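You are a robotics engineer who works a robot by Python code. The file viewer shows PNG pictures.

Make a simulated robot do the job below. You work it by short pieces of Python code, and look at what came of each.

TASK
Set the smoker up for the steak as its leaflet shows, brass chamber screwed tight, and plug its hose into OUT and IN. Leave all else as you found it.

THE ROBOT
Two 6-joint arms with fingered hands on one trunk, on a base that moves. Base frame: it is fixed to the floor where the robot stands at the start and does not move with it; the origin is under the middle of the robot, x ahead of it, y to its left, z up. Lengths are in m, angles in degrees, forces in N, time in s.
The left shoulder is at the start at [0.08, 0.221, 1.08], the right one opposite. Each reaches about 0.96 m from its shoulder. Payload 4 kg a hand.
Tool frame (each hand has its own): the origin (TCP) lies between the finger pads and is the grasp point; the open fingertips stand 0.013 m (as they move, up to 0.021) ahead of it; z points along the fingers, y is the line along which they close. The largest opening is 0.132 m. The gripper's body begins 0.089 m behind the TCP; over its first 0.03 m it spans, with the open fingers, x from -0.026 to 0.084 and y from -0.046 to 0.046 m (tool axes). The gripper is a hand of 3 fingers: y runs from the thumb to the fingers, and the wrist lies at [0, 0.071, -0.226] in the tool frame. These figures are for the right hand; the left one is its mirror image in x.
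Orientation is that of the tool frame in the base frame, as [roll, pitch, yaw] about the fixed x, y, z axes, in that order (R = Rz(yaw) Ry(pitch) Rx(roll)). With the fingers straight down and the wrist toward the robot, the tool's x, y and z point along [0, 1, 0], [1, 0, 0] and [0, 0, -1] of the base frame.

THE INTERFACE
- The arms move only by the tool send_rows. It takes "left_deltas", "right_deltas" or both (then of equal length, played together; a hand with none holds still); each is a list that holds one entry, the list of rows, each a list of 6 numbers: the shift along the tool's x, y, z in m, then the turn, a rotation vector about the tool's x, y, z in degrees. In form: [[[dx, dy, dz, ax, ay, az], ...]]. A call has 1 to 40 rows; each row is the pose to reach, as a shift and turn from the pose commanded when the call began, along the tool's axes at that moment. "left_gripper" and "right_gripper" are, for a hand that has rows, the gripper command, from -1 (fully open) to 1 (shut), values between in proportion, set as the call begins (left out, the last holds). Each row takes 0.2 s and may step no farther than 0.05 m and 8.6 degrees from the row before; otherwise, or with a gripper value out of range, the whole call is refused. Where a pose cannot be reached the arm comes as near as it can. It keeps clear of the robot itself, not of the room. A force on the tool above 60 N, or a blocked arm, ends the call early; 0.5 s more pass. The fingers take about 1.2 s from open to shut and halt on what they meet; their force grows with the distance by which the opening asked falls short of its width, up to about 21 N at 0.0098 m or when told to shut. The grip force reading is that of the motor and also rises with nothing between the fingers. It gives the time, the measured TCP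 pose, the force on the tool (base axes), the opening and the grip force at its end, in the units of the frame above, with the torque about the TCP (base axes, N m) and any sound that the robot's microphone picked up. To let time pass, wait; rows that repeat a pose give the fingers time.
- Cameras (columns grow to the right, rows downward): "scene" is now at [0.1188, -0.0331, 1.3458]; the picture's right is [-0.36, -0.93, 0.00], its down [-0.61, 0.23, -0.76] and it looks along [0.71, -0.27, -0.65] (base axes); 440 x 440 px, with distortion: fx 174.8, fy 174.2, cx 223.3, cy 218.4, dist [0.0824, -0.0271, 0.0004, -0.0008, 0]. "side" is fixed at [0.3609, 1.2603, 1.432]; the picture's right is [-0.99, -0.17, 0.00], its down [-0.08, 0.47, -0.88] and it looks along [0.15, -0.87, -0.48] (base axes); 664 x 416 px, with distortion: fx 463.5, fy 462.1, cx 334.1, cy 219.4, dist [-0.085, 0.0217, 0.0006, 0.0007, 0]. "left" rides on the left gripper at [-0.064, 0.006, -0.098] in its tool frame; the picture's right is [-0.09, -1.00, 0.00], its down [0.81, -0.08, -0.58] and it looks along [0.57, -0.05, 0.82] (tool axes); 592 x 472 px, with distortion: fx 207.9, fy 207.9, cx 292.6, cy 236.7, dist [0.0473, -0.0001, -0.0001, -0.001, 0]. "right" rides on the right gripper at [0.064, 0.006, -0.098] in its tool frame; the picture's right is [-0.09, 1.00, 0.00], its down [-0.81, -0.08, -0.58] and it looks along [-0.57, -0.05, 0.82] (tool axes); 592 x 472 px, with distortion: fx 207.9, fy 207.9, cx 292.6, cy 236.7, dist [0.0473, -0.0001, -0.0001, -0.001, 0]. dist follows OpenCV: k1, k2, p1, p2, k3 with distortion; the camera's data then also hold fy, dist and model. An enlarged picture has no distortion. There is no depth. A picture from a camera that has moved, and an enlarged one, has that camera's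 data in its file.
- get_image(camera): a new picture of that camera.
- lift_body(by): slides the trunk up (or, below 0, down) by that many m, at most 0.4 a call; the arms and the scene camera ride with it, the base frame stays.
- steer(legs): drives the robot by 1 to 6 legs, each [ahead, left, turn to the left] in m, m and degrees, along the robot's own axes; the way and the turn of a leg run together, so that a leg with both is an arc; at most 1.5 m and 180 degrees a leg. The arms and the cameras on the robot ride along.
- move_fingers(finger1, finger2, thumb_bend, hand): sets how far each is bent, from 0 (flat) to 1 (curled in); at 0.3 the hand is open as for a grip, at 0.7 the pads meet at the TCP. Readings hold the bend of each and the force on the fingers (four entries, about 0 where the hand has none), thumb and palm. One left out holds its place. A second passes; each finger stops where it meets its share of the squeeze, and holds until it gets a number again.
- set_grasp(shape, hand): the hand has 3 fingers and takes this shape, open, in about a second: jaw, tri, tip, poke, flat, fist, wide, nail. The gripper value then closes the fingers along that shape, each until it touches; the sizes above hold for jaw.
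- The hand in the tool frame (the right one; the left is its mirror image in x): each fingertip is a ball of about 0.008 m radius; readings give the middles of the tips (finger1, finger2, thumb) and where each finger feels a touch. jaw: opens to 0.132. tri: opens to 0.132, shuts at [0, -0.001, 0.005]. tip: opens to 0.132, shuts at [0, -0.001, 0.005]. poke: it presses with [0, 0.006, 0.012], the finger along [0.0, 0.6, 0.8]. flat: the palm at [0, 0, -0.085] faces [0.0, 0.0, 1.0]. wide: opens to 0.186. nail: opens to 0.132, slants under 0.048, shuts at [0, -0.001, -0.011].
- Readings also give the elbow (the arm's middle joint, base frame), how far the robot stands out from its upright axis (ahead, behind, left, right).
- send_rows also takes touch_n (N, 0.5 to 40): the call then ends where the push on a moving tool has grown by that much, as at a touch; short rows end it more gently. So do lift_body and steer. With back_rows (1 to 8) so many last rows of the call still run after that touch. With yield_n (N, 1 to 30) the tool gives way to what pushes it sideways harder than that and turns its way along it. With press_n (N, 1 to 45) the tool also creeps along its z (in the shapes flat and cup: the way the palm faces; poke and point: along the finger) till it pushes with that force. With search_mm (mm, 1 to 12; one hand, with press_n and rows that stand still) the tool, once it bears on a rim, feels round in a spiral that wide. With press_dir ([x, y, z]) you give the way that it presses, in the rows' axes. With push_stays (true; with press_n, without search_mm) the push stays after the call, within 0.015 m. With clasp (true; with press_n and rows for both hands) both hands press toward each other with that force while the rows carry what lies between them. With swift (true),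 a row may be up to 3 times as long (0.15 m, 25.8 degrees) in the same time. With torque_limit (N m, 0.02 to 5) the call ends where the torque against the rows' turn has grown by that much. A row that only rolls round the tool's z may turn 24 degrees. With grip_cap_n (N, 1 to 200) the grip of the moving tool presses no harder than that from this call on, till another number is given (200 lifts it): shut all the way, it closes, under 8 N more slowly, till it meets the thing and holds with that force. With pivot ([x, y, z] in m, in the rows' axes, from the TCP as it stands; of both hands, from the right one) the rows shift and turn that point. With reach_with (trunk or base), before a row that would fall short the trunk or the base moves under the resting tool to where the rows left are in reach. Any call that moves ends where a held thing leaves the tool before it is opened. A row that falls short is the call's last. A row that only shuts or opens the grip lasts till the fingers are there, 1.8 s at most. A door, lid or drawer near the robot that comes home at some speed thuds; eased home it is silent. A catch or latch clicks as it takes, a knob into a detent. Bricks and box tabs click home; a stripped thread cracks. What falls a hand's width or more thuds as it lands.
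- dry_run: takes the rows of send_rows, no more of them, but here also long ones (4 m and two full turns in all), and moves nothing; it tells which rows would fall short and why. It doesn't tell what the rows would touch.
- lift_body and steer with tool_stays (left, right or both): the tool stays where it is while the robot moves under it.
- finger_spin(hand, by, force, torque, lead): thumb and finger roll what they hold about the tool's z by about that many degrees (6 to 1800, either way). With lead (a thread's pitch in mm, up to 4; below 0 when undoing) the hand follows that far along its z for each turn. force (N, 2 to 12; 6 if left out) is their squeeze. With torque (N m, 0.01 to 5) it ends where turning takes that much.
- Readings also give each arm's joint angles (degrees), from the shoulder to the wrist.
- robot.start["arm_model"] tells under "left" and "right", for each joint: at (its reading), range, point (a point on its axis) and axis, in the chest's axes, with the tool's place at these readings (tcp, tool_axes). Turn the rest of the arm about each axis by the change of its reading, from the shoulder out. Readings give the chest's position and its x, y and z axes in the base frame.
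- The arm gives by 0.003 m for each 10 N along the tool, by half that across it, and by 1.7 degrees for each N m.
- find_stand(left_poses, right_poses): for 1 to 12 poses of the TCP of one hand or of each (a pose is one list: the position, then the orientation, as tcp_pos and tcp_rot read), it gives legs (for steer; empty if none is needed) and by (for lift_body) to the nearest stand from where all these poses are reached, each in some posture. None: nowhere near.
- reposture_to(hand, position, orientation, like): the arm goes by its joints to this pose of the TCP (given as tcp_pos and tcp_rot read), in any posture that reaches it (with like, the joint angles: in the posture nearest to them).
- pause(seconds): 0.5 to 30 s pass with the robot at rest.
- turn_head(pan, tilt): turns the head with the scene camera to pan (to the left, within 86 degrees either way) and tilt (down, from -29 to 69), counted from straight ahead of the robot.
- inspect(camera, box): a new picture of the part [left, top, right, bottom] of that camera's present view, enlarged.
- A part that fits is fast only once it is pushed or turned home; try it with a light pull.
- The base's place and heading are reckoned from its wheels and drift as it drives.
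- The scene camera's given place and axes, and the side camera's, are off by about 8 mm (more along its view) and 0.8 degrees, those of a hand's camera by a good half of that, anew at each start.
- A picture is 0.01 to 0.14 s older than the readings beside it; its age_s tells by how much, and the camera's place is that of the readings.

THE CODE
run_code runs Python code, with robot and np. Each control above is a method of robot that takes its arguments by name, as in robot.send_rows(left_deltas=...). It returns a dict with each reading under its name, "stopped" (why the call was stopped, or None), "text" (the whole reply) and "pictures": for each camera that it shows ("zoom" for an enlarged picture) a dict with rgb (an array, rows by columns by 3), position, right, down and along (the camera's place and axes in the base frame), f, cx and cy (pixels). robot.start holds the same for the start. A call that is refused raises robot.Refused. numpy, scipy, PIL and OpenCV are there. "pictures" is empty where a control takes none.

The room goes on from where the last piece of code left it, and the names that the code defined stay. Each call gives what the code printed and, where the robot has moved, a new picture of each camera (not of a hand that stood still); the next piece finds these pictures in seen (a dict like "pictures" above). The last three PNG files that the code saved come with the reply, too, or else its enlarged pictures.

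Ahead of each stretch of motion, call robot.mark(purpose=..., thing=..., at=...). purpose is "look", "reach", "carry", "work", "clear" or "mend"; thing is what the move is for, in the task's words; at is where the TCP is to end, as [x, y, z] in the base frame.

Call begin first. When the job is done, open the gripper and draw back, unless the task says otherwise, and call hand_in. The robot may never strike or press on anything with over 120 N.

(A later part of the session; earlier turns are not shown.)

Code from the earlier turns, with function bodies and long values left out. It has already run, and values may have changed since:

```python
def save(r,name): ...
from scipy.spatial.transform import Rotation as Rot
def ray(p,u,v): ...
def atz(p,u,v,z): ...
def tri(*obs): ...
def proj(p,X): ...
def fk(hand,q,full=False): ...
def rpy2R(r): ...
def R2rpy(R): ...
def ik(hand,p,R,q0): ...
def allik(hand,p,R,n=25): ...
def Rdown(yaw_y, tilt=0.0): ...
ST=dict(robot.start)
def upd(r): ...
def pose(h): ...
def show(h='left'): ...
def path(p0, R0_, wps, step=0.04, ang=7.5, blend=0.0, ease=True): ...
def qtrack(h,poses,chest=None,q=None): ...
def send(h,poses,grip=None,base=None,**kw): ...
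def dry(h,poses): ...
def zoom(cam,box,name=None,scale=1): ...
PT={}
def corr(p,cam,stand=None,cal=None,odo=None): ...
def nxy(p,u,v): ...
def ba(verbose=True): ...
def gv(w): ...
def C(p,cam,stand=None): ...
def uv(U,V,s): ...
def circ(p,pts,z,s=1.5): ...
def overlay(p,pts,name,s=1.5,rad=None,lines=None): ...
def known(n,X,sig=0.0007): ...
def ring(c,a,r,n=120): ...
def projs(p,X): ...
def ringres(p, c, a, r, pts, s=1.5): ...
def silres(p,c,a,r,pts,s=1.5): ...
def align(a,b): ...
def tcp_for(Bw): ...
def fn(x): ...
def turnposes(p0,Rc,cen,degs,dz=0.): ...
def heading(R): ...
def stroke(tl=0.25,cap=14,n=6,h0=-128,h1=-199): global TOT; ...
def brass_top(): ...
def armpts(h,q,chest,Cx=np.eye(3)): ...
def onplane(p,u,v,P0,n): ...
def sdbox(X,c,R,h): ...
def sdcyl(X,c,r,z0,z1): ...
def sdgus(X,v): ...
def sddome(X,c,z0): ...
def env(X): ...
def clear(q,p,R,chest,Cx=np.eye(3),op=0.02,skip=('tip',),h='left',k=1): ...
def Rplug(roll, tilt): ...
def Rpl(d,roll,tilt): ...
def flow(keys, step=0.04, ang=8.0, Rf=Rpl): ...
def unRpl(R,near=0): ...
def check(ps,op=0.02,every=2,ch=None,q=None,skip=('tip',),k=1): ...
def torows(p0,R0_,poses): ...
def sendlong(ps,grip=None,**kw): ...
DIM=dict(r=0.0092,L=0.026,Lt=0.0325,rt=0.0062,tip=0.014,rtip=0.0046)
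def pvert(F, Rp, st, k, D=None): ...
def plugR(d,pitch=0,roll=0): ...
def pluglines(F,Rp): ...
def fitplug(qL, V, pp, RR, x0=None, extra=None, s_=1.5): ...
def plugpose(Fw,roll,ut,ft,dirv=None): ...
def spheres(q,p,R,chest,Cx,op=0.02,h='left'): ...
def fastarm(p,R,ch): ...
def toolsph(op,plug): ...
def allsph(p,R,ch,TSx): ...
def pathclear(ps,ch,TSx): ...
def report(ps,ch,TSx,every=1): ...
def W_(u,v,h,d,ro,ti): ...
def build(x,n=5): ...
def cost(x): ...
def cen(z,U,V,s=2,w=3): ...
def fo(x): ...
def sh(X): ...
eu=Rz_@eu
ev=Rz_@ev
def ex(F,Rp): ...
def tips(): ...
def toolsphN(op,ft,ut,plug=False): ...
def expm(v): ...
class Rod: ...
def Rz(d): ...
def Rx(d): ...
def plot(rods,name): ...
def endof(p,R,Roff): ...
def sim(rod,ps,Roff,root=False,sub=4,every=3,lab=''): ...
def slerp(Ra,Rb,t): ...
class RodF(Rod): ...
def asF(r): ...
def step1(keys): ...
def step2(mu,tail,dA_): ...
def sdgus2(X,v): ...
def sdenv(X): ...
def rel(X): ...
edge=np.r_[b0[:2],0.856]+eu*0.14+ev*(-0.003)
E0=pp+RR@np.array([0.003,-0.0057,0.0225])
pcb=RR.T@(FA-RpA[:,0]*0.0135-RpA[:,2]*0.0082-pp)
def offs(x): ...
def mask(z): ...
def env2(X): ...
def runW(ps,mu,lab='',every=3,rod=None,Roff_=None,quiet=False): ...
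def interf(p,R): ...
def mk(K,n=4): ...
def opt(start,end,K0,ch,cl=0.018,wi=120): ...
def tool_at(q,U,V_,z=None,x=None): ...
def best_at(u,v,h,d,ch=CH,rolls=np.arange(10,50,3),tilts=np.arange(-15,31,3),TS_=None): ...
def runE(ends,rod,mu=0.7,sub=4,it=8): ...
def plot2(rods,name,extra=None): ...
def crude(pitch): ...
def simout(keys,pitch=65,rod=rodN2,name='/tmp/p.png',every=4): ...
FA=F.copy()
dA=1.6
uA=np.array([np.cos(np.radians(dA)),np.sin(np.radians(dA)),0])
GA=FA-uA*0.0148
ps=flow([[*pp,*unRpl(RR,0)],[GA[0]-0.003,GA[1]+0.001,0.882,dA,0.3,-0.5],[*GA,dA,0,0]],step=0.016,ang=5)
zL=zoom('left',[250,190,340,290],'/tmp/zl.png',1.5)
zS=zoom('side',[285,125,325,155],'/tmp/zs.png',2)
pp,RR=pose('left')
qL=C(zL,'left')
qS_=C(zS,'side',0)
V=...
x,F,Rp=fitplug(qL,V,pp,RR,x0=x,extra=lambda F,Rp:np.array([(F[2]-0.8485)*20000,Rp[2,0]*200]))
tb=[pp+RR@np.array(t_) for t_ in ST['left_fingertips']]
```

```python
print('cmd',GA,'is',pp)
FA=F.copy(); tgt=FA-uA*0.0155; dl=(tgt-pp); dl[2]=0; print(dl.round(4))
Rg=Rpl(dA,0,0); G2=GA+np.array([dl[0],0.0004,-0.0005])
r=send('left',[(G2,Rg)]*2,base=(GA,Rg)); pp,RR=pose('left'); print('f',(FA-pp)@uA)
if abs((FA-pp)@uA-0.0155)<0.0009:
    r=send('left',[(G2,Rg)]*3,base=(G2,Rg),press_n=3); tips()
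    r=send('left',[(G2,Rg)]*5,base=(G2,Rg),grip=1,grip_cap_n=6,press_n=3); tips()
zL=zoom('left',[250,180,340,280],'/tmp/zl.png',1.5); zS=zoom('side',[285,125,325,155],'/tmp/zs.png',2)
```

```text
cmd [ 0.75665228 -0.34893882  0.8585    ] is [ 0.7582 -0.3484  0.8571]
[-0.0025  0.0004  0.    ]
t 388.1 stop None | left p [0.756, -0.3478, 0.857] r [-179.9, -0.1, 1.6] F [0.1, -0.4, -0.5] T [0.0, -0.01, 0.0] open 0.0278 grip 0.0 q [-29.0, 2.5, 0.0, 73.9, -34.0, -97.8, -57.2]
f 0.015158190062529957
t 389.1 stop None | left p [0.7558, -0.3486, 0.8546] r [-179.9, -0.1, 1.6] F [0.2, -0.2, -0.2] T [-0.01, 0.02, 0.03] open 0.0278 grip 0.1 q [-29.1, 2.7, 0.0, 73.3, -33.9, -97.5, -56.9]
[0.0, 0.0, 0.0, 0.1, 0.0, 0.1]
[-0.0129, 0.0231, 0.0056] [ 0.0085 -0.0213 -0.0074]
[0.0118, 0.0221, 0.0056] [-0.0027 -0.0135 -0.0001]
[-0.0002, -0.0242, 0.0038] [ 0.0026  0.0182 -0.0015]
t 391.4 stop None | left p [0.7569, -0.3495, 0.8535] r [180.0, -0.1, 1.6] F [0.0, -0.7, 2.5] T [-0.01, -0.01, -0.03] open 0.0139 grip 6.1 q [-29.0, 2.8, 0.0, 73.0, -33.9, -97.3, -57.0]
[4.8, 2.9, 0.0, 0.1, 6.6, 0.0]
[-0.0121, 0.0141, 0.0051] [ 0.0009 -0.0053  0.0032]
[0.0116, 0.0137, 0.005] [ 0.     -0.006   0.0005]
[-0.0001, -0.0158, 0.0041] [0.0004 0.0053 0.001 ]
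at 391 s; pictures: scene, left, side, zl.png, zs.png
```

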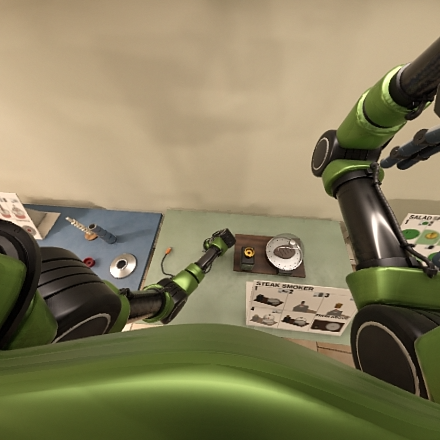

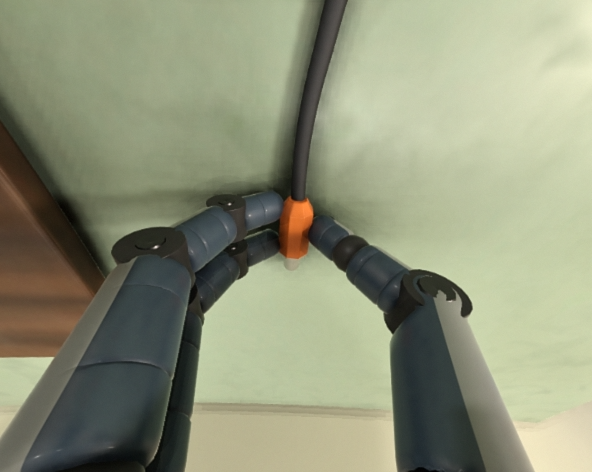

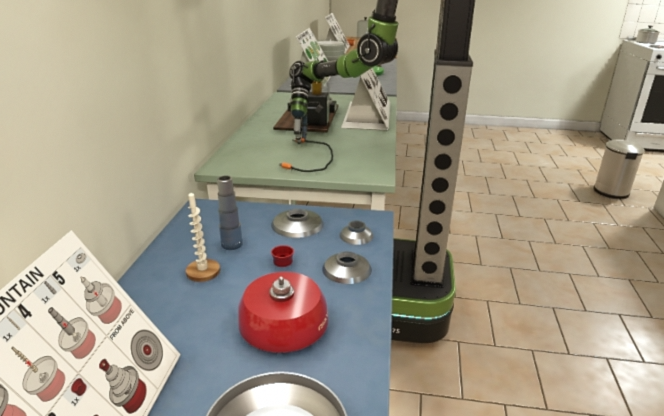

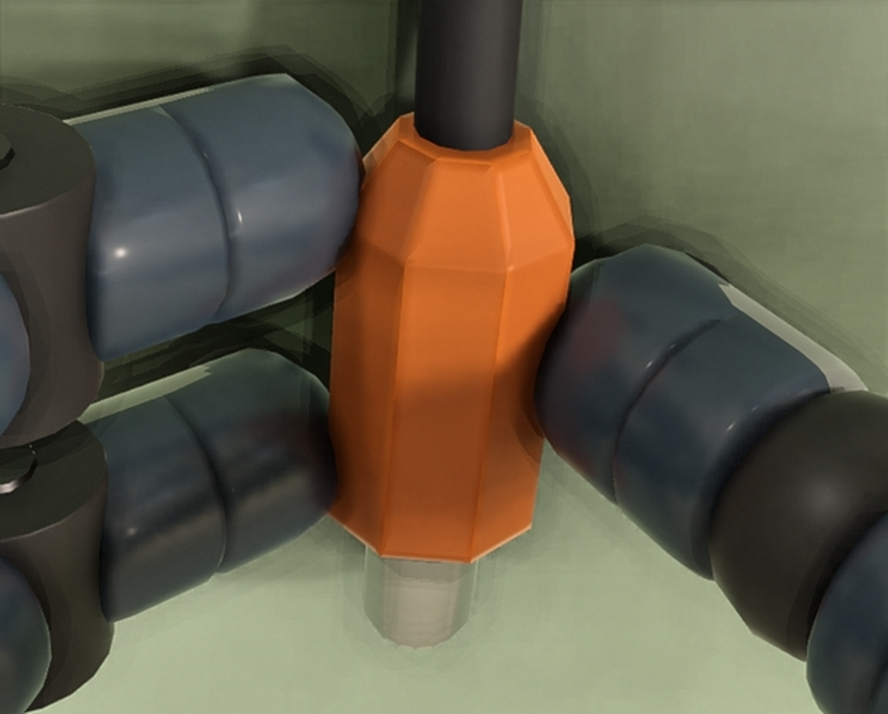

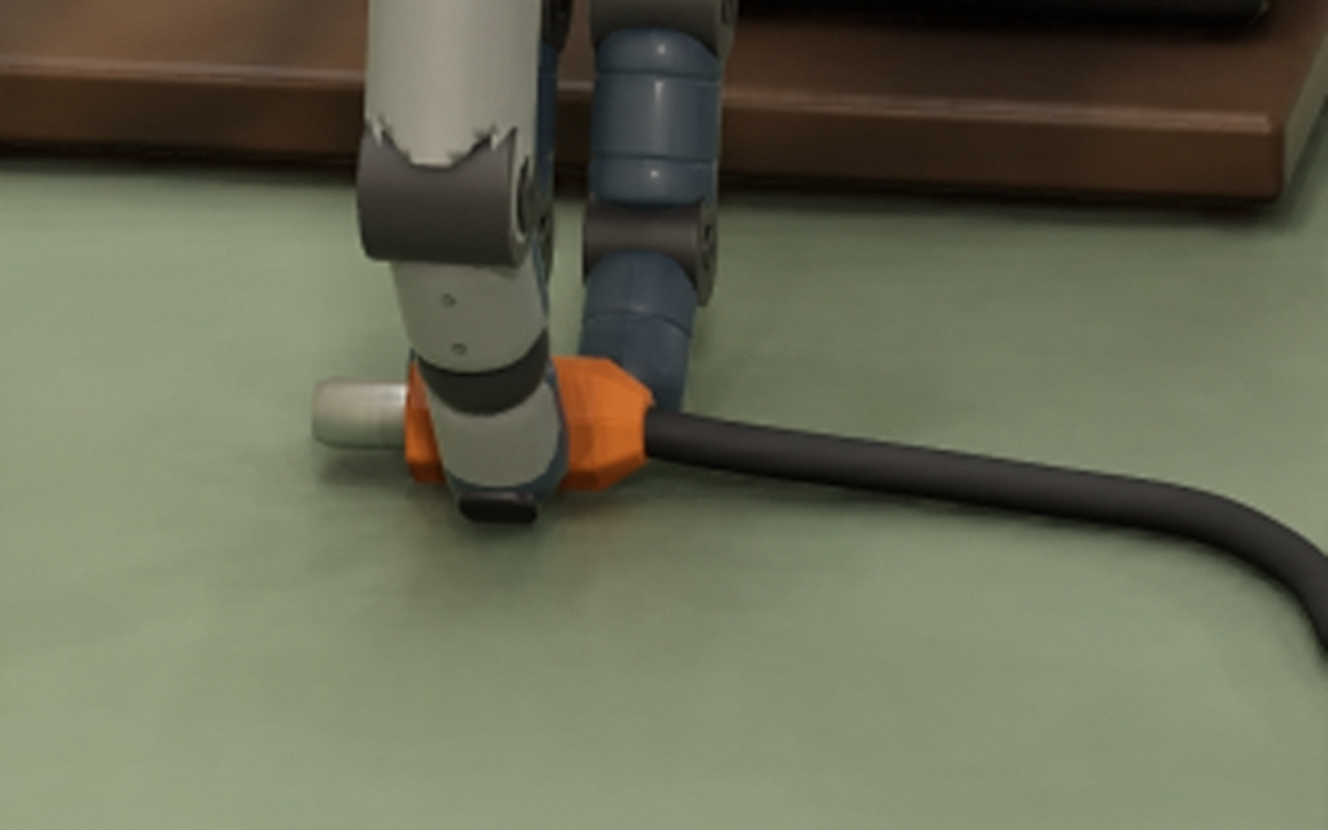

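```python
pp,RR=pose('left'); qL=C(zL,'left'); qS_=C(zS,'side',0); zRef=zL
V={('f',-2):(330,512),('f',-1):(381,556),('f',1):(471,562),('f',2):(532,526),('r',-1):(407,261),('r',1):(510,268),('r',2):(574,246),('r',3):(570,198),('t',-1):(434,159),('t',1):(497,163),('t',2):(532,150),('t',3):(531,127),('t',-2):(401,139),('t',-3):(400,117)}
x,F,Rp=fitplug(qL,V,pp,RR,x0=[0.014,0,0.008,0,0,0]); print(F.round(4),offs(x))
for zz in (0.8475,0.8465,0.8455):
    x2,F2,_=fitplug(qL,V,pp,RR,x0=x,extra=lambda F,Rp:np.array([(F[2]-zz)*50000,Rp[2,0]*200])); print(zz,offs(x2))
tb=[pp+RR@np.array(t_) for t_ in ST['left_fingertips']]
print('side px balls',((projs(qS_,tb)+.5)*2-.5).round(),'face',((projs(qS_,[F,F-Rp[:,0]*DIM['Lt']])+.5)*2-.5).round())
print('hand px inner pts',((projs(qL,[tb[0]-RR[:,1]*0.008,tb[1]-RR[:,1]*0.008,tb[2]+RR[:,1]*0.008])+.5)*1.5-.5).round())
print(edge if 'edge' in globals() else None, E0, pcb)
```

```text
plug in tool [ 0.0166 -0.0029  0.0077] [ 1.1 -0.8  0.8] res 3.4
[ 0.7734 -0.3461  0.8458] [array([-28.9, -16.5,   3.3]), array([ -5.1, -16.5,   3.1]), array([-16.4,  13.2,   3.6])]
plug in tool [ 0.0154 -0.0028  0.006 ] [0.9 0.2 0.8] res 3.9
0.8475 [array([-27.7, -16.4,   1.1]), array([ -4. , -16.4,   1.3]), array([-15.3,  13.3,   1.7])]
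plug in tool [ 0.016  -0.0028  0.007 ] [ 1.  -0.1  0.8] res 3.4
0.8465 [array([-28.3, -16.5,   2.3]), array([ -4.6, -16.4,   2.3]), array([-15.9,  13.2,   2.7])]
plug in tool [ 0.0166 -0.0029  0.008 ] [ 1.1 -0.4  0.8] res 3.5
0.8455 [array([-28.9, -16.5,   3.4]), array([ -5.2, -16.5,   3.4]), array([-16.5,  13.2,   3.8])]
side px balls [[624. 394.]
 [454. 384.]
 [494. 454.]] face [[395. 441.]
 [633. 456.]]
hand px inner pts [[342. 195.]
 [331. 460.]
 [515. 358.]]
[ 0.81335557 -0.46951236  0.856     ] [ 0.8117544  -0.46544559  0.85597761] [ 0.00380378 -0.00258708  0.01570245]
at 391 s; pictures: none, as the robot has not moved
```

```python
x_ref=np.array([0.0158,-0.0028,0.0068,1,0,0.8])
Ran=Rpl(1.6,22,3.5); edgeP=PT['boardFL']+eu*0.14; edgeP[2]=0.856
pc_=edgeP-Ran@np.array([0.003,-0.002,0.0068+0.0082]); print(edgeP.round(4),pc_.round(4))
ph=pc_-Ran[:,2]*0.005
pp,RR=pose('left')
ps=[(pp+[0,0,0.006],RR)]+flow([[*(pp+[0,0,0.006]),*unRpl(RR,0)],[0.762,-0.362,0.882,1.6,3,0.5],[0.79,-0.425,0.892,1.6,15,2.5],[*ph,1.6,22,3.5]],step=0.028,ang=6)
dry('left',ps)
robot.mark(purpose='carry',thing='hose plug for IN, seated deeper in the fingers on the board edge',at=pc_.round(4).tolist())
r=send('left',ps); tips()
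zL=zoom('left',[250,180,340,280],'/tmp/zl.png',1.5); zS=zoom('side',[265,105,305,135],'/tmp/zs.png',2)
```

```text
[ 0.8132 -0.4665  0.856 ] [ 0.811  -0.4628  0.8708]
every row is in reach
left fingertips at the last pose, as now bent (base frame): [[0.798, -0.474, 0.877], [0.822, -0.474, 0.876], [0.809, -0.446, 0.866]]
t 393.5 stop None | left p [0.8117, -0.4611, 0.8758] r [157.8, 3.4, 0.6] F [0.7, 0.7, -0.1] T [0.02, 0.05, 0.0] open 0.0139 grip 5.7 q [-27.2, 12.6, 0.0, 66.0, -14.2, -90.0, -60.9]
[2.5, 3.0, 0.0, 0.0, 5.8, 0.0]
[-0.0121, 0.0141, 0.0051] [ 0.0008 -0.0059  0.0004]
[0.0116, 0.0137, 0.005] [-0.0008 -0.0061 -0.0005]
[-0.0001, -0.0158, 0.0041] [-0.0007  0.007   0.0002]
at 394 s; pictures: scene, left, side, zl.png, zs.png
```

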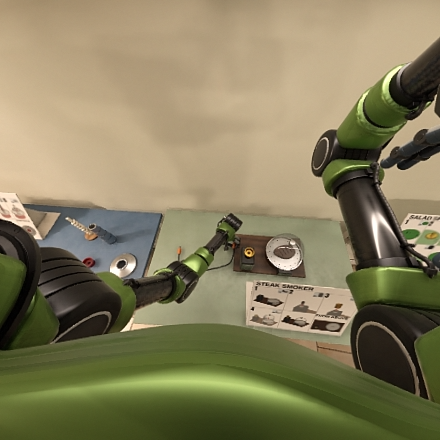

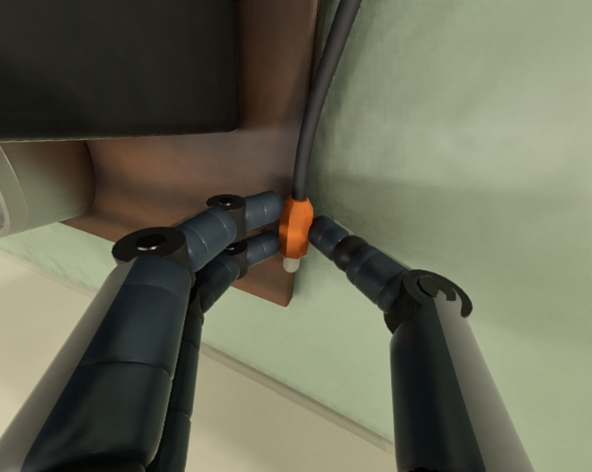

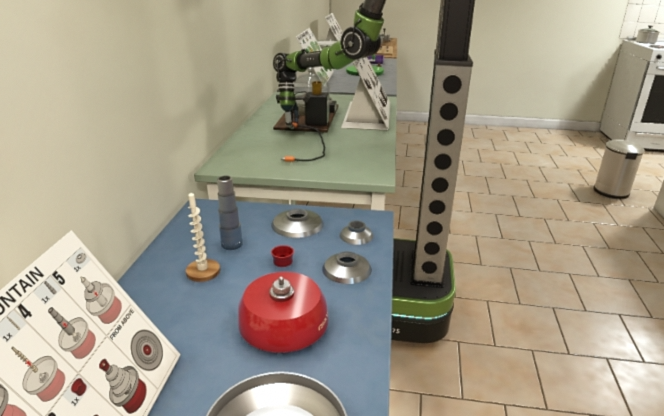

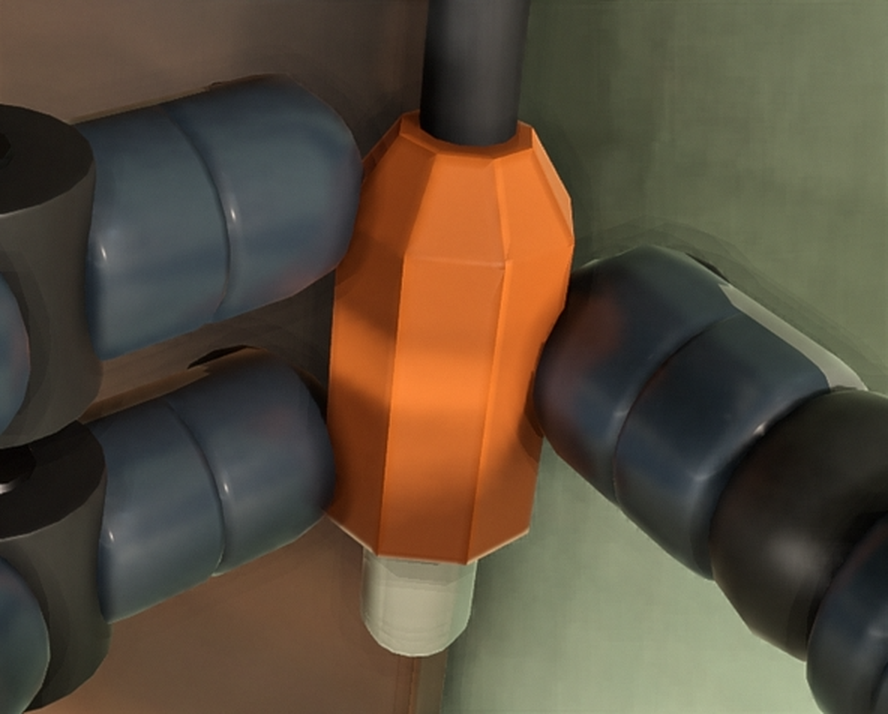

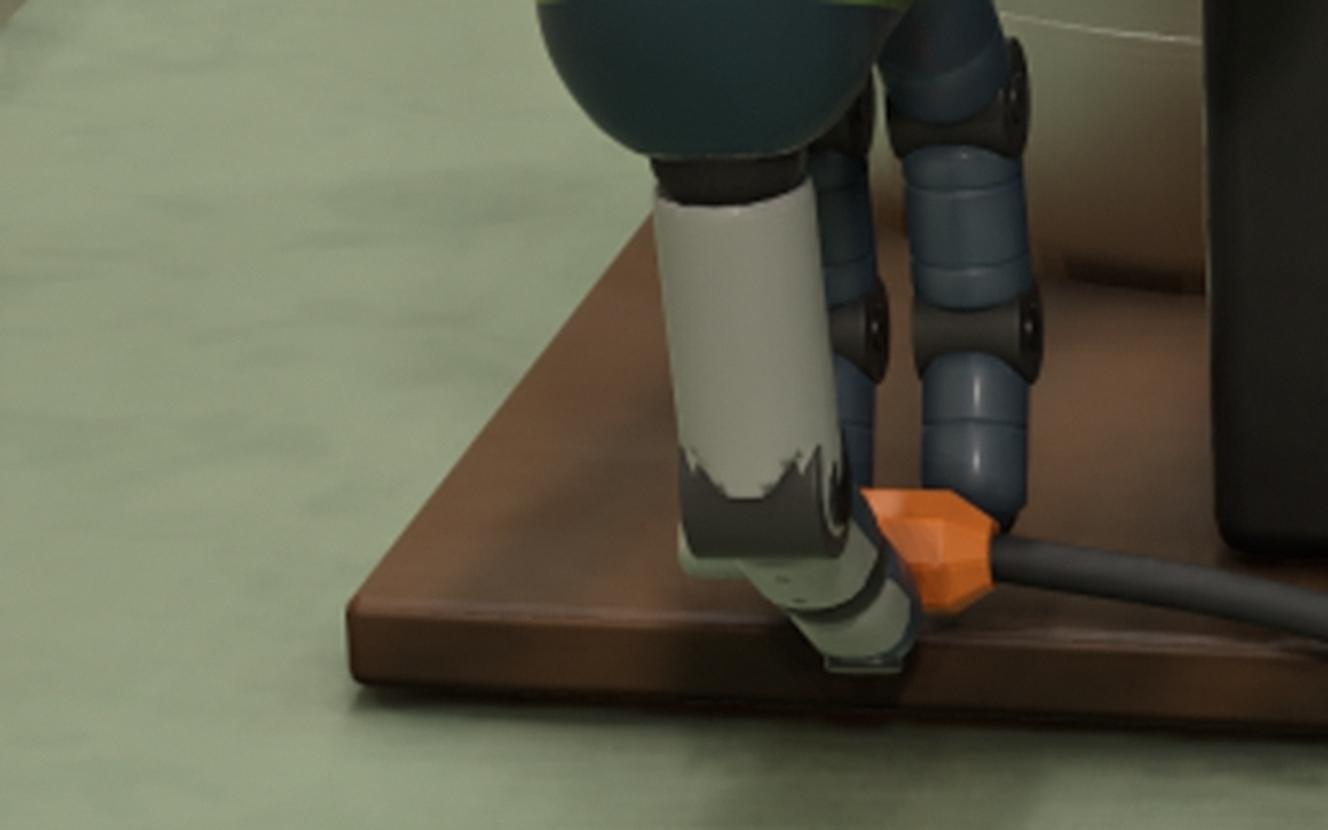

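```python
pp,RR=pose('left'); qL=C(zL,'left'); qS_=C(zS,'side',0); zRef=zL
V={('f',-2):(328,513),('f',-1):(378,557),('f',1):(467,563),('f',2):(528,531),('r',-1):(404,258),('r',1):(506,262),('r',2):(573,242),('r',3):(571,198),('t',-1):(435,153),('t',1):(497,158),('t',2):(534,147),('t',3):(534,126),('t',-2):(402,134),('t',-3):(402,115)}
x,F,Rp=fitplug(qL,V,pp,RR,x0=[0.016,0,0.007,0,0,0]); print(F.round(4),offs(x))
for zz in (0.854,0.856):
    E_=atz(qL,*uv(414,690,1.5),zz); print(zz,E_.round(4),'v',(E_-PT['boardFL'])@ev,'tool',(RR.T@(E_-pp)).round(4))
qf=C(seen['left'],'left'); 
for px in ((289,305),(318,20)): E_=atz(qf,*px,0.856); print(E_.round(4),'v',((E_-PT['boardFL'])@ev).round(4),'tool',(RR.T@(E_-pp)).round(4))
print('side: top edge',atz(qS_,*uv(1000,635,2),0.856).round(4),' bottom',atz(qS_,*uv(1000,716,2),0.838).round(4))
print('edge model in tool',(RR.T@(edgeP-pp)).round(4))
```

```text
plug in tool [ 0.0162 -0.0031  0.0063] [ 2.5 -2.5  0.5] res 4.1
[ 0.8275 -0.4605  0.8679] [array([-28.4, -16.8,   3.2]), array([ -4.7, -16.6,   2.3]), array([-16.1,  13. ,   2.4])]
0.854 [ 0.8619 -0.4633  0.854 ] v 0.00120837476819725 tool [ 0.0513 -0.0046  0.0184]
0.856 [ 0.86   -0.4627  0.856 ] v 0.001879329931522435 tool [ 0.0493 -0.0044  0.0164]
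[ 0.889  -0.4602  0.856 ] v 0.0032 tool [ 0.0783 -0.0058  0.014 ]
[ 0.7275 -0.4679  0.856 ] v 0.0021 tool [-0.0829 -0.0038  0.0252]
side: top edge [ 0.7945 -0.4708  0.856 ]  bottom [ 0.799  -0.4879  0.838 ]
edge model in tool [ 0.0026 -0.0024  0.0203]
at 394 s; pictures: none, as the robot has not moved
```

```python
p0=pp.copy(); zt=RR[:,2]
r=send('left',[(p0+zt*d,RR) for d in (0.003,0.005,0.007,0.009,0.011)],touch_n=2); p1,_=pose('left'); print('touch at',(p1-p0)@zt); tips()
if r['stopped']:
    r=send('left',[(p1+zt*d,RR) for d in (0.002,0.004,0.005,0.005,0.005)],base=(p1,RR)); p2,_=pose('left'); print('depth',(p2-p1)@zt,'F',np.array(ST['left_wrist_force'])@zt); tips()
zL=zoom('left',[250,180,340,280],'/tmp/zl.png',1.5); zS=zoom('side',[265,105,305,135],'/tmp/zs.png',2)
```

```text
t 398.5 stop stopped in row 4 (left hand): the force on the tool changed by as much as was asked; the commanded pose now lies on the row's line, as far along as the tool got | left p [0.8097, -0.4627, 0.8713] r [157.8, 3.2, 0.6] F [0.2, 0.3, -0.5] T [0.0, 0.04, -0.01] open 0.0141 grip 6.4 q [-27.5, 12.9, 0.0, 64.8, -14.2, -89.1, -60.4]
touch at 0.004866416838263909
[3.0, 3.1, 0.0, 0.1, 6.3, 0.1]
[-0.0121, 0.0141, 0.0051] [ 0.001  -0.0068 -0.0003]
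[0.0116, 0.0137, 0.005] [-0.0004 -0.0059 -0.0015]
[-0.0001, -0.0158, 0.0041] [0.0003 0.007  0.0002]
t 399.5 stop None | left p [0.8104, -0.4616, 0.8694] r [157.8, 3.2, 0.6] F [-1.3, 3.5, 9.0] T [0.02, 0.0, 0.0] open 0.0141 grip 5.9 q [-27.6, 13.3, 0.0, 63.9, -14.2, -88.7, -60.2]
depth 0.0013041578699096283 F -9.576315350095593
[4.3, 3.3, 0.0, 0.0, 8.1, 0.0]
[-0.0121, 0.0141, 0.0051] [ 0.0004 -0.006   0.0001]
[0.0116, 0.0137, 0.005] [-0.0002 -0.0061  0.    ]
[0.0001, -0.014, 0.003] [0.     0.0048 0.0007]
at 400 s; pictures: scene, left, side, zl.png, zs.png
```

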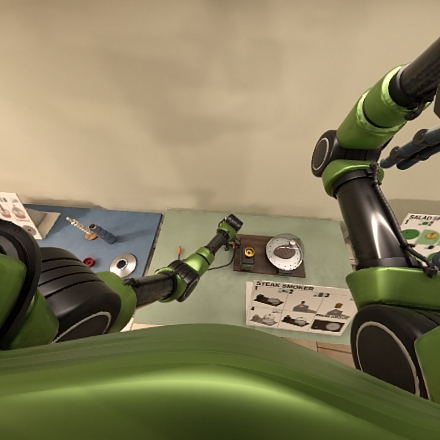

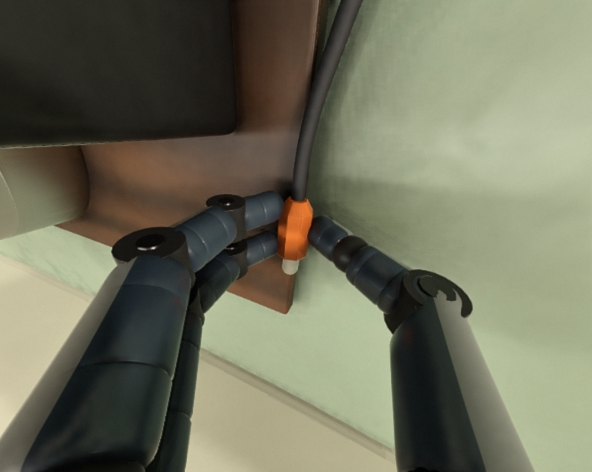

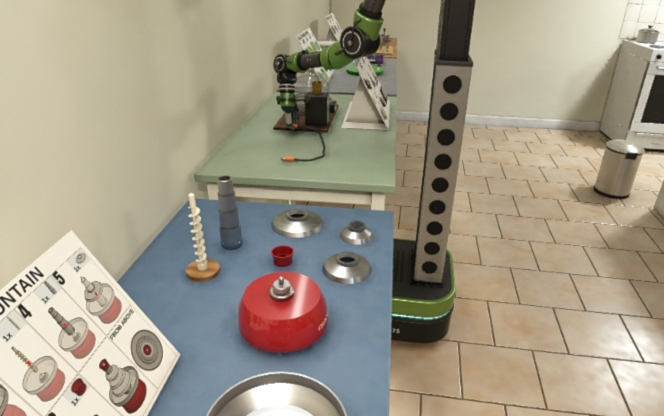

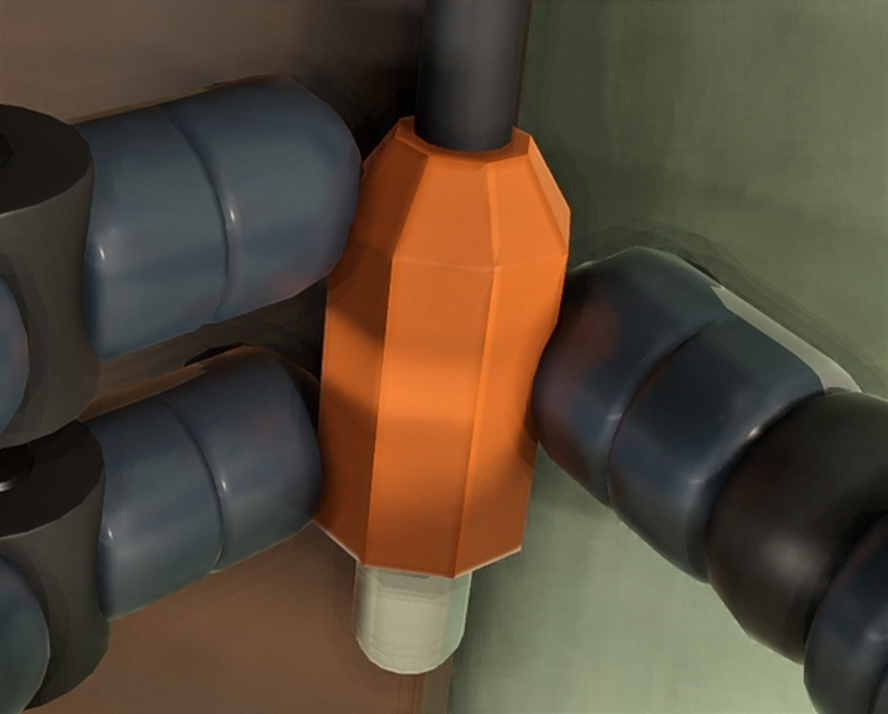

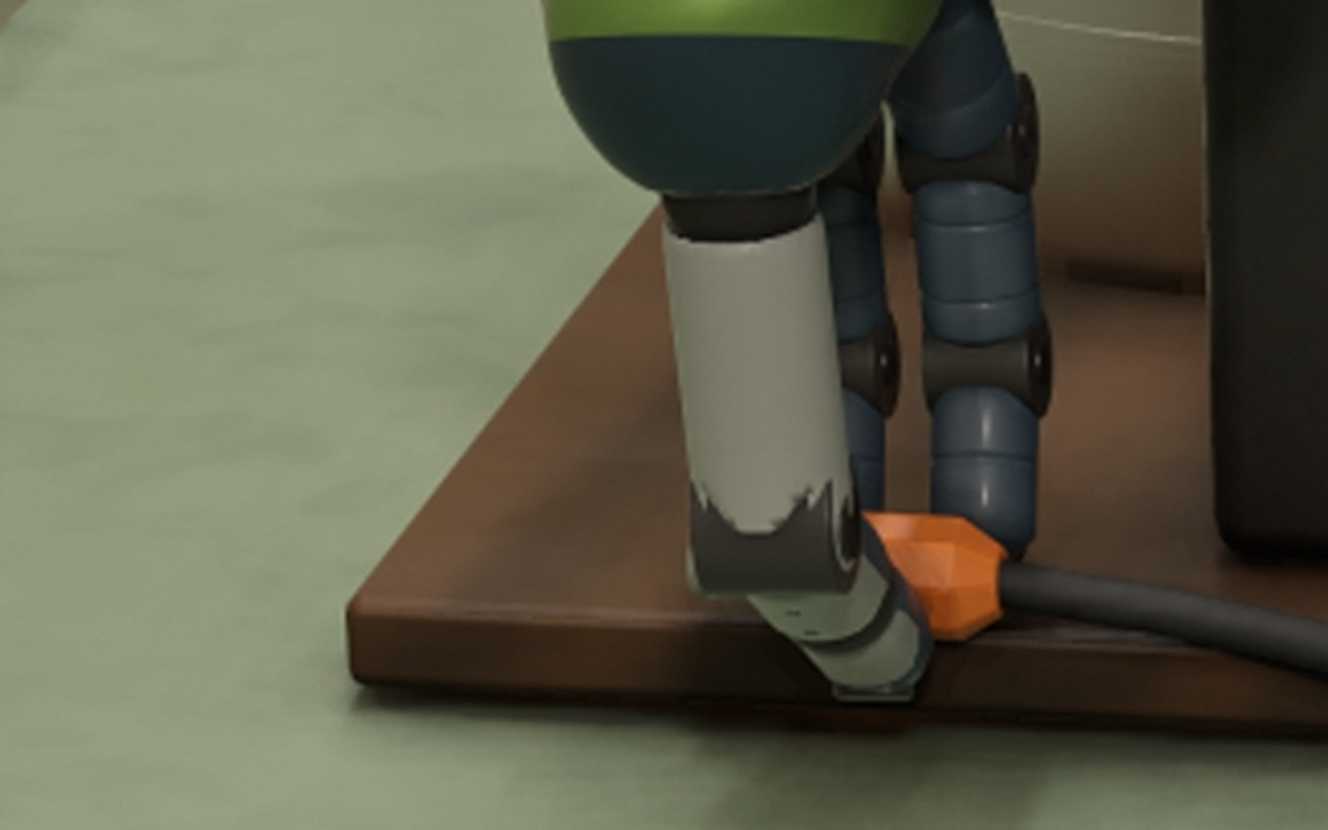

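```python
def fit2(zL,V,f=0.0158):
    pp,RR=pose('left'); qL=C(zL,'left')
    x,F,Rp=fitplug(qL,V,pp,RR,x0=[0.016,0,0.007,0,0,0],extra=lambda F,Rp:np.array([((RR.T@(F-pp))[0]-f)*1e5]))
    Rt_=np.diag([1.,-1,-1])@Rot.from_euler('xyz',x[3:6],degrees=True).as_matrix()
    c_=x[:3].copy(); c_[1]=0
    print('  balls on the flats (along, side, up) mm',[((np.array(t_)-c_)@Rt_*1000).round(1).tolist() for t_ in ([-0.012,0.015,0.005],[0.012,0.015,0.005],[0,-0.015,0.0038])]); return x
V0=V.copy(); x0_=fit2(zRef,V0)
V={('f',-2):(317,520),('f',-1):(364,566),('f',1):(454,577),('f',2):(521,549),('r',-1):(392,259),('r',1):(495,268),('r',3):(570,208),('t',-1):(427,155),('t',1):(487,163),('t',2):(527,155),('t',3):(529,134),('t',-2):(395,137),('t',-3):(399,119)}
x1_=fit2(zL,V)
```

```text
plug in tool [ 0.0158 -0.0009 -0.0013] [ 2.3 -0.4  0.6] res 5.5
  balls on the flats (along, side, up) mm [[-28.0, -14.9, -5.5], [-4.0, -15.2, -5.6], [-15.7, 15.0, -5.6]]
plug in tool [ 0.0158 -0.0004  0.0045] [ 6.1 -3.7  0.2] res 4.6
  balls on the flats (along, side, up) mm [[-27.8, -14.7, 2.9], [-3.9, -14.9, 1.3], [-15.7, 15.1, 0.1]]
at 400 s; pictures: none, as the robot has not moved
```

```python
pp,RR=pose('left'); qL=C(zL,'left')
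E_=atz(qL,*uv(422,690,1.5),0.856); Et=RR.T@(E_-pp); et=RR.T@eu; Et=Et-et*(Et[0]-0.003)/et[0]; print('edge in tool',Et.round(4))
Rt_=np.diag([1.,-1,-1])@Rot.from_euler('xyz',x1_[3:6],degrees=True).as_matrix()
print('edge in plug frame (along, to thumb, up) mm',((Et-x1_[:3])@Rt_*1000).round(1))
E_=atz(qL,*uv(422,690,1.5),0.854); Et=RR.T@(E_-pp); Et=Et-et*(Et[0]-0.003)/et[0]; print(((Et-x1_[:3])@Rt_*1000).round(1))
```

```text
edge in tool [ 0.003  -0.0024  0.0133]
edge in plug frame (along, to thumb, up) mm [-13.3   1.2  -8.2]
[-13.5   1.1 -10.3]
at 400 s; pictures: none, as the robot has not moved
```

```python
pc0=p1+zt*0.005; Rc_=RR.copy(); yt=RR[:,1]
pn=p1-zt*0.002-yt*0.0042
r=send('left',[(p1-zt*0.001,RR),(pn,RR),(pn,RR)],base=(pc0,RR)); pq,_=pose('left'); print('shift',(RR.T@(pq-pp)).round(4))
r=send('left',[(pn+zt*d,RR) for d in (0.002,0.004,0.006,0.008)],base=(pn,RR),touch_n=2); p1b,_=pose('left'); print('touch',(RR.T@(p1b-pp)).round(4)); tips()
if r['stopped']:
    r=send('left',[(p1b+zt*d,RR) for d in (0.002,0.004,0.0055,0.0055,0.0055)],base=(p1b,RR)); p2,_=pose('left'); print('depth',(RR.T@(p2-pp)).round(4),'F',(RR.T@np.array(ST['left_wrist_force'])).round(1)); tips()
zL=zoom('left',[250,180,340,280],'/tmp/zl.png',1.5); zS=zoom('side',[265,105,305,135],'/tmp/zs.png',2)
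```

```text
t 400.5 stop None | left p [0.8095, -0.4572, 0.8708] r [157.8, 3.2, 0.6] F [0.6, 0.1, 0.6] T [0.0, -0.01, 0.02] open 0.0137 grip 5.6 q [-27.0, 12.5, 0.0, 65.4, -14.3, -89.1, -60.9]
shift [-0.0009 -0.0036 -0.0029]
t 401.7 stop stopped in row 4 (left hand): the force on the tool changed by as much as was asked; the commanded pose now lies on the row's line, as far along as the tool got | left p [0.8107, -0.4586, 0.8675] r [157.8, 3.2, 0.6] F [0.0, -0.7, 0.5] T [0.03, 0.0, -0.03] open 0.0136 grip 6.1 q [-27.0, 12.7, 0.0, 64.6, -14.3, -88.6, -60.8]
touch [ 0.0004 -0.0035  0.0006]
[3.2, 2.7, 0.0, 0.0, 6.2, 0.1]
[-0.0121, 0.0141, 0.0051] [ 0.0006 -0.0064  0.0006]
[0.0118, 0.0136, 0.0061] [-0.0011 -0.0059 -0.0006]
[0.0005, -0.0161, 0.0046] [-0.0008  0.0068 -0.0005]
t 402.9 stop None | left p [0.8104, -0.459, 0.867] r [157.8, 3.1, 0.6] F [-1.4, 4.9, 7.6] T [-0.08, -0.08, -0.03] open 0.013 grip 6.0 q [-27.1, 13.1, 0.0, 63.7, -14.3, -88.0, -60.6]
depth [ 0.0002 -0.0033  0.0012] F [-1.8 -1.7 -8.8]
[2.4, 6.1, 0.0, 0.0, 7.9, 0.1]
[-0.0121, 0.0114, 0.0048] [ 0.0015 -0.0055 -0.0002]
[0.0113, 0.0135, 0.0046] [ 0.0032 -0.0031  0.0074]
[0.0, -0.0168, 0.0048] [-0.0001  0.006  -0.0004]
at 403 s; pictures: scene, left, side, zl.png, zs.png
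```

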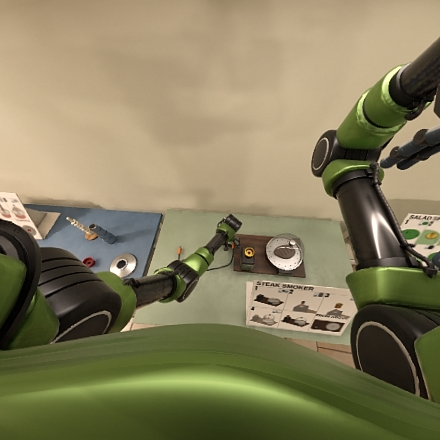

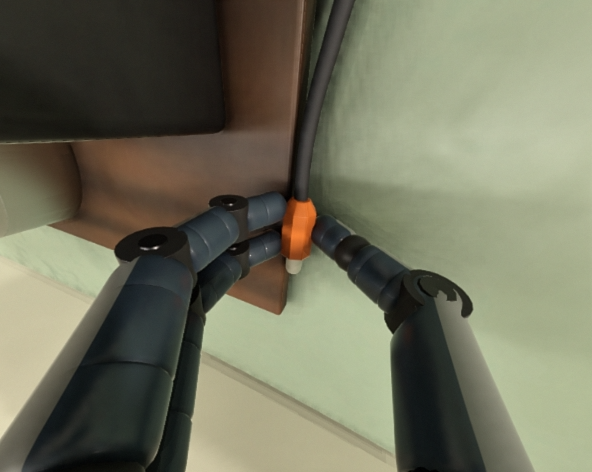

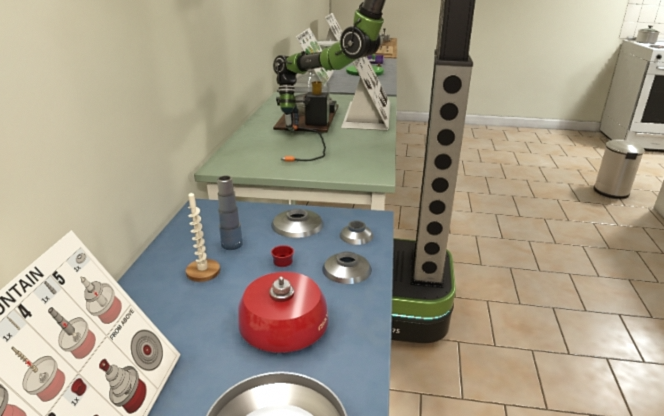

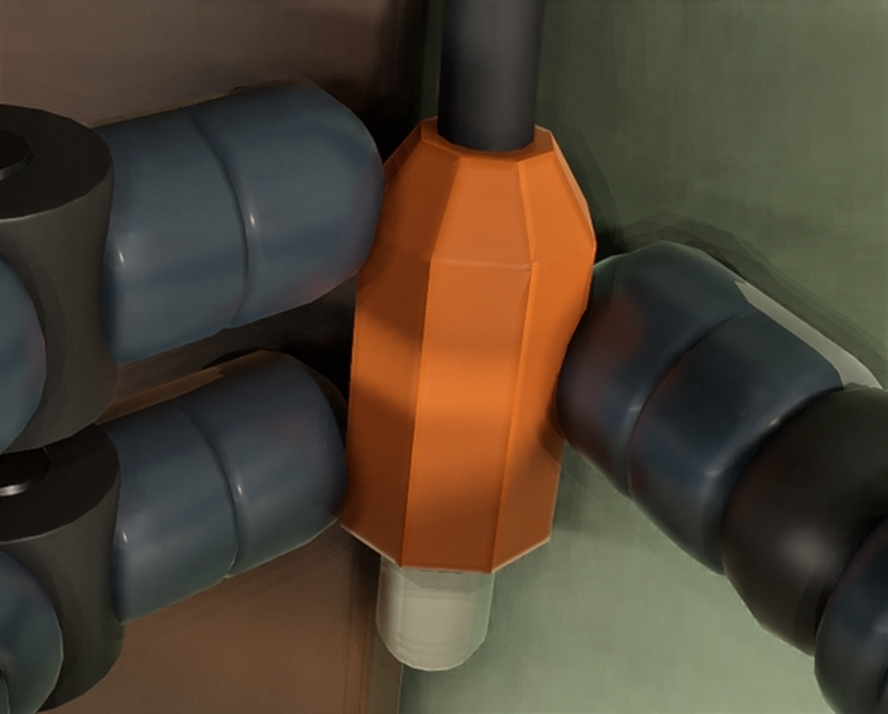

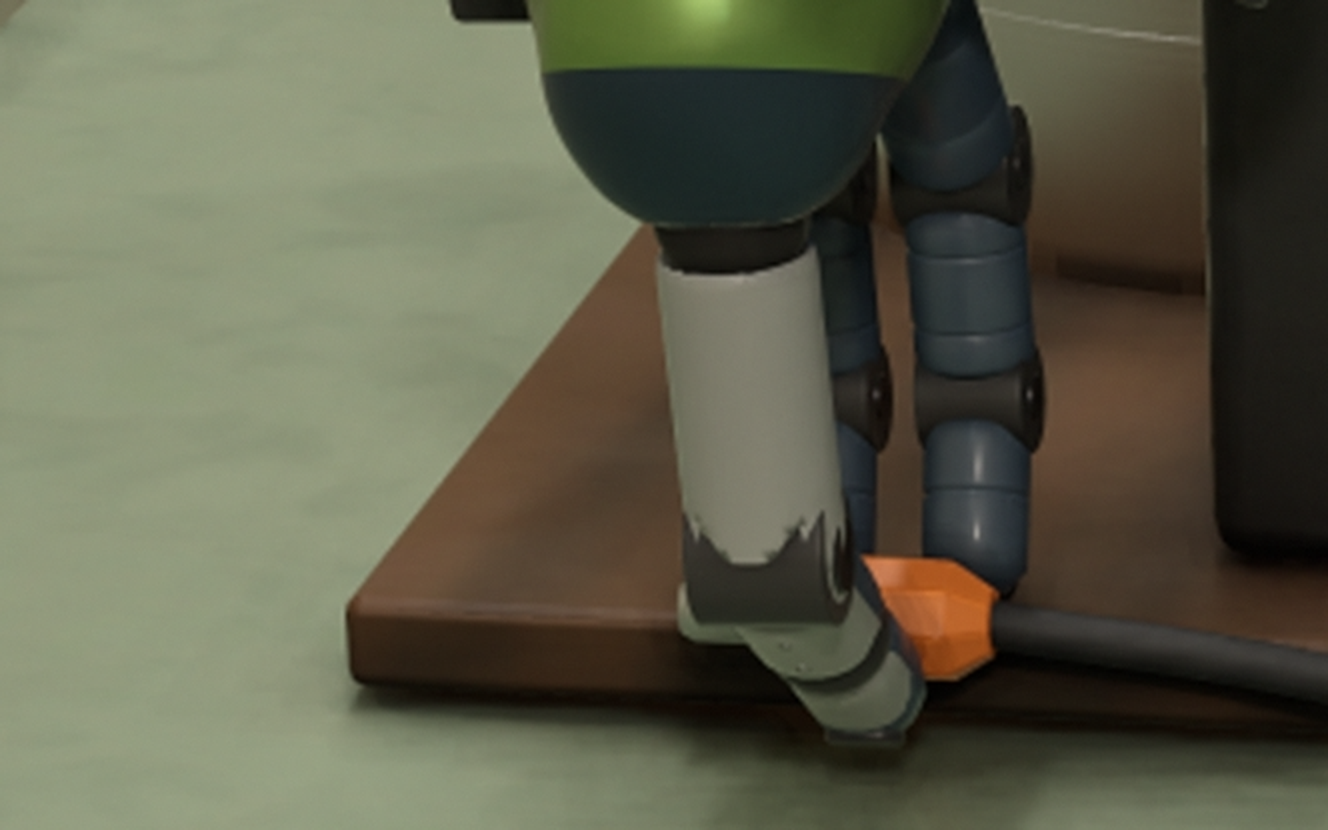

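```python
V={('f',-2):(342,526),('f',-1):(401,566),('f',1):(491,572),('f',2):(550,539),('r',-1):(430,262),('r',1):(532,265),('r',2):(596,245),('t',-1):(458,159),('t',1):(520,163),('t',2):(554,152),('t',3):(551,132),('t',-2):(422,141),('t',-3):(422,122)}
x2_=fit2(zL,V)
pp,RR=pose('left'); qL=C(zL,'left'); x,F,Rp=fitplug(qL,V,pp,RR,x0=[0.016,0,0.007,0,0,0])
```

```text
plug in tool [ 0.0158 -0.0042  0.0062] [-0.1 -3.6  0.5] res 4.2
  balls on the flats (along, side, up) mm [[-27.8, -14.8, 2.9], [-3.8, -15.0, 1.4], [-15.5, 15.1, 3.4]]
plug in tool [ 0.0164 -0.0043  0.0069] [-0.  -4.6  0.4] res 3.3
at 403 s; pictures: none, as the robot has not moved
```

```python
pc1=p1b+zt*0.0055
pn2=p1-zt*0.002-yt*0.0012
r=send('left',[(p1b-zt*0.003,Rc_),(pn2,Rc_),(pn2,Rc_)],base=(pc1,Rc_)); pq,RR=pose('left'); print('at',(Rc_.T@(pq-p1)).round(4)); tips()
r=send('left',[(pn2+zt*d,Rc_) for d in (0.002,0.004,0.006,0.008)],base=(pn2,Rc_),touch_n=2); p1c,_=pose('left'); print('touch',(Rc_.T@(p1c-p1)).round(4)); tips()
zL=zoom('left',[250,180,340,280],'/tmp/zl.png',1.5)
```

```text
t 403.9 stop None | left p [0.8089, -0.46, 0.8736] r [157.9, 3.2, 0.6] F [-0.2, -0.1, -0.8] T [-0.03, -0.01, 0.03] open 0.0134 grip 6.2 q [-27.4, 12.4, 0.0, 65.7, -14.2, -89.5, -60.6]
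at [-0.0009 -0.0017 -0.0031]
[2.7, 3.1, 0.0, 0.0, 6.0, 0.0]
[-0.0121, 0.0142, 0.0054] [ 0.0014 -0.0059 -0.0007]
[0.0115, 0.013, 0.0058] [-0.0006 -0.0064 -0.0004]
[-0.0004, -0.0156, 0.0038] [0.0006 0.0063 0.0004]
t 405.3 stop stopped in row 4 (left hand): the force on the tool changed by as much as was asked; the commanded pose now lies on the row's line, as far along as the tool got | left p [0.8088, -0.4617, 0.8704] r [157.9, 3.2, 0.6] F [-0.8, -0.3, -0.2] T [0.0, -0.02, -0.01] open 0.0148 grip 6.1 q [-27.5, 12.8, 0.0, 65.0, -14.2, -89.1, -60.4]
touch [-0.0008 -0.0013  0.0005]
[3.1, 3.5, 0.1, 0.0, 6.5, 0.0]
[-0.0121, 0.0142, 0.0054] [ 0.0019 -0.0066 -0.0004]
[0.0121, 0.013, 0.0054] [-0.0008 -0.0069 -0.0011]
[0.0001, -0.0158, 0.0029] [-0.0003  0.0068  0.0011]
at 405 s; pictures: scene, left, side, zl.png
```

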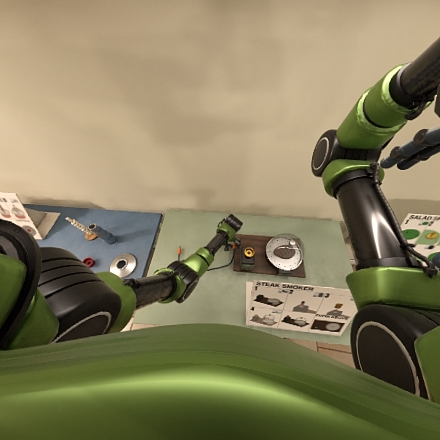

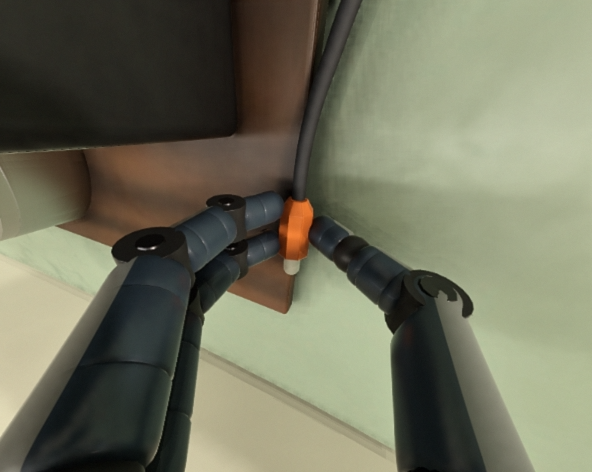

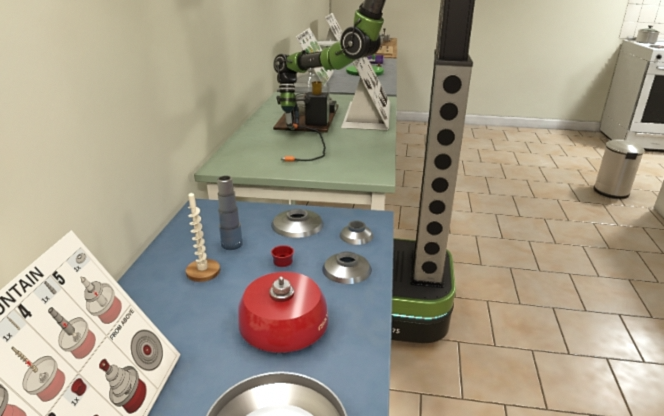

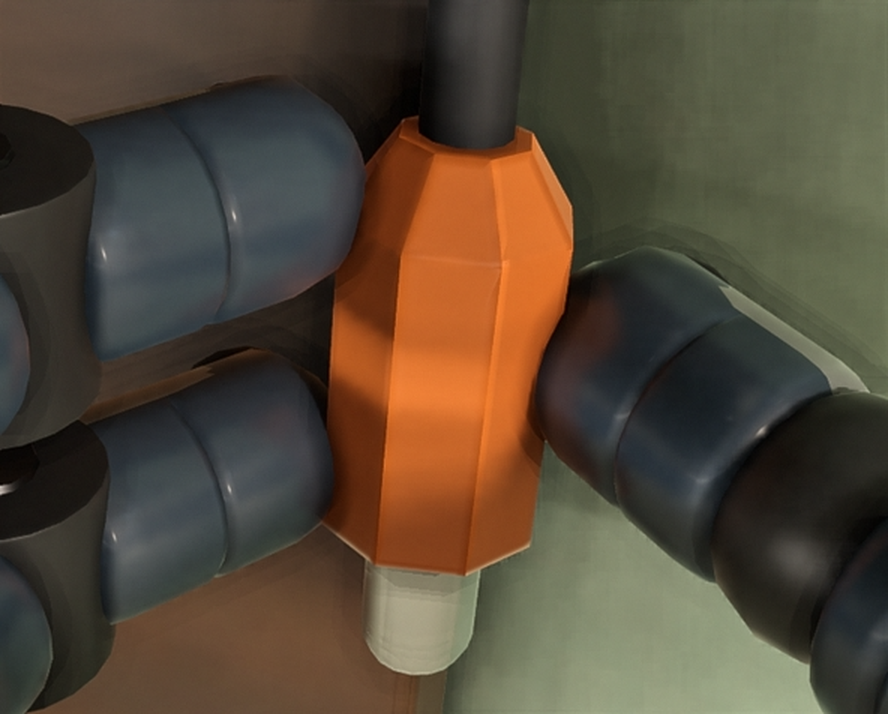

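```python
V={('f',-2):(327,525),('f',-1):(375,568),('f',1):(465,575),('f',2):(530,545),('r',-1):(401,256),('r',1):(504,262),('r',2):(572,247),('r',3):(572,205),('t',-1):(435,154),('t',1):(495,160),('t',2):(533,151),('t',3):(533,131),('t',-2):(402,136),('t',-3):(403,119)}
x3_=fit2(zL,V)
def edgein(zL,px,x_):
    pp,RR=pose('left'); qL=C(zL,'left'); E_=atz(qL,*uv(*px,1.5),0.856); Et=RR.T@(E_-pp); et=RR.T@eu; Et=Et-et*(Et[0]-0.003)/et[0]
    Rt_=np.diag([1.,-1,-1])@Rot.from_euler('xyz',x_[3:6],degrees=True).as_matrix(); print('edge in tool',Et.round(4),'in plug frame',((Et-x_[:3])@Rt_*1000).round(1))
edgein(zL,(417,690),x3_)
```

```text
plug in tool [ 0.0158 -0.0006  0.0039] [ 3.6 -3.1  0.8] res 5.9
  balls on the flats (along, side, up) mm [[-28.0, -14.6, 1.3], [-4.1, -15.0, 0.0], [-15.6, 15.2, -0.1]]
edge in tool [ 0.003  -0.0017  0.0147] in plug frame [-13.4   0.6 -10.2]
at 405 s; pictures: none, as the robot has not moved
```

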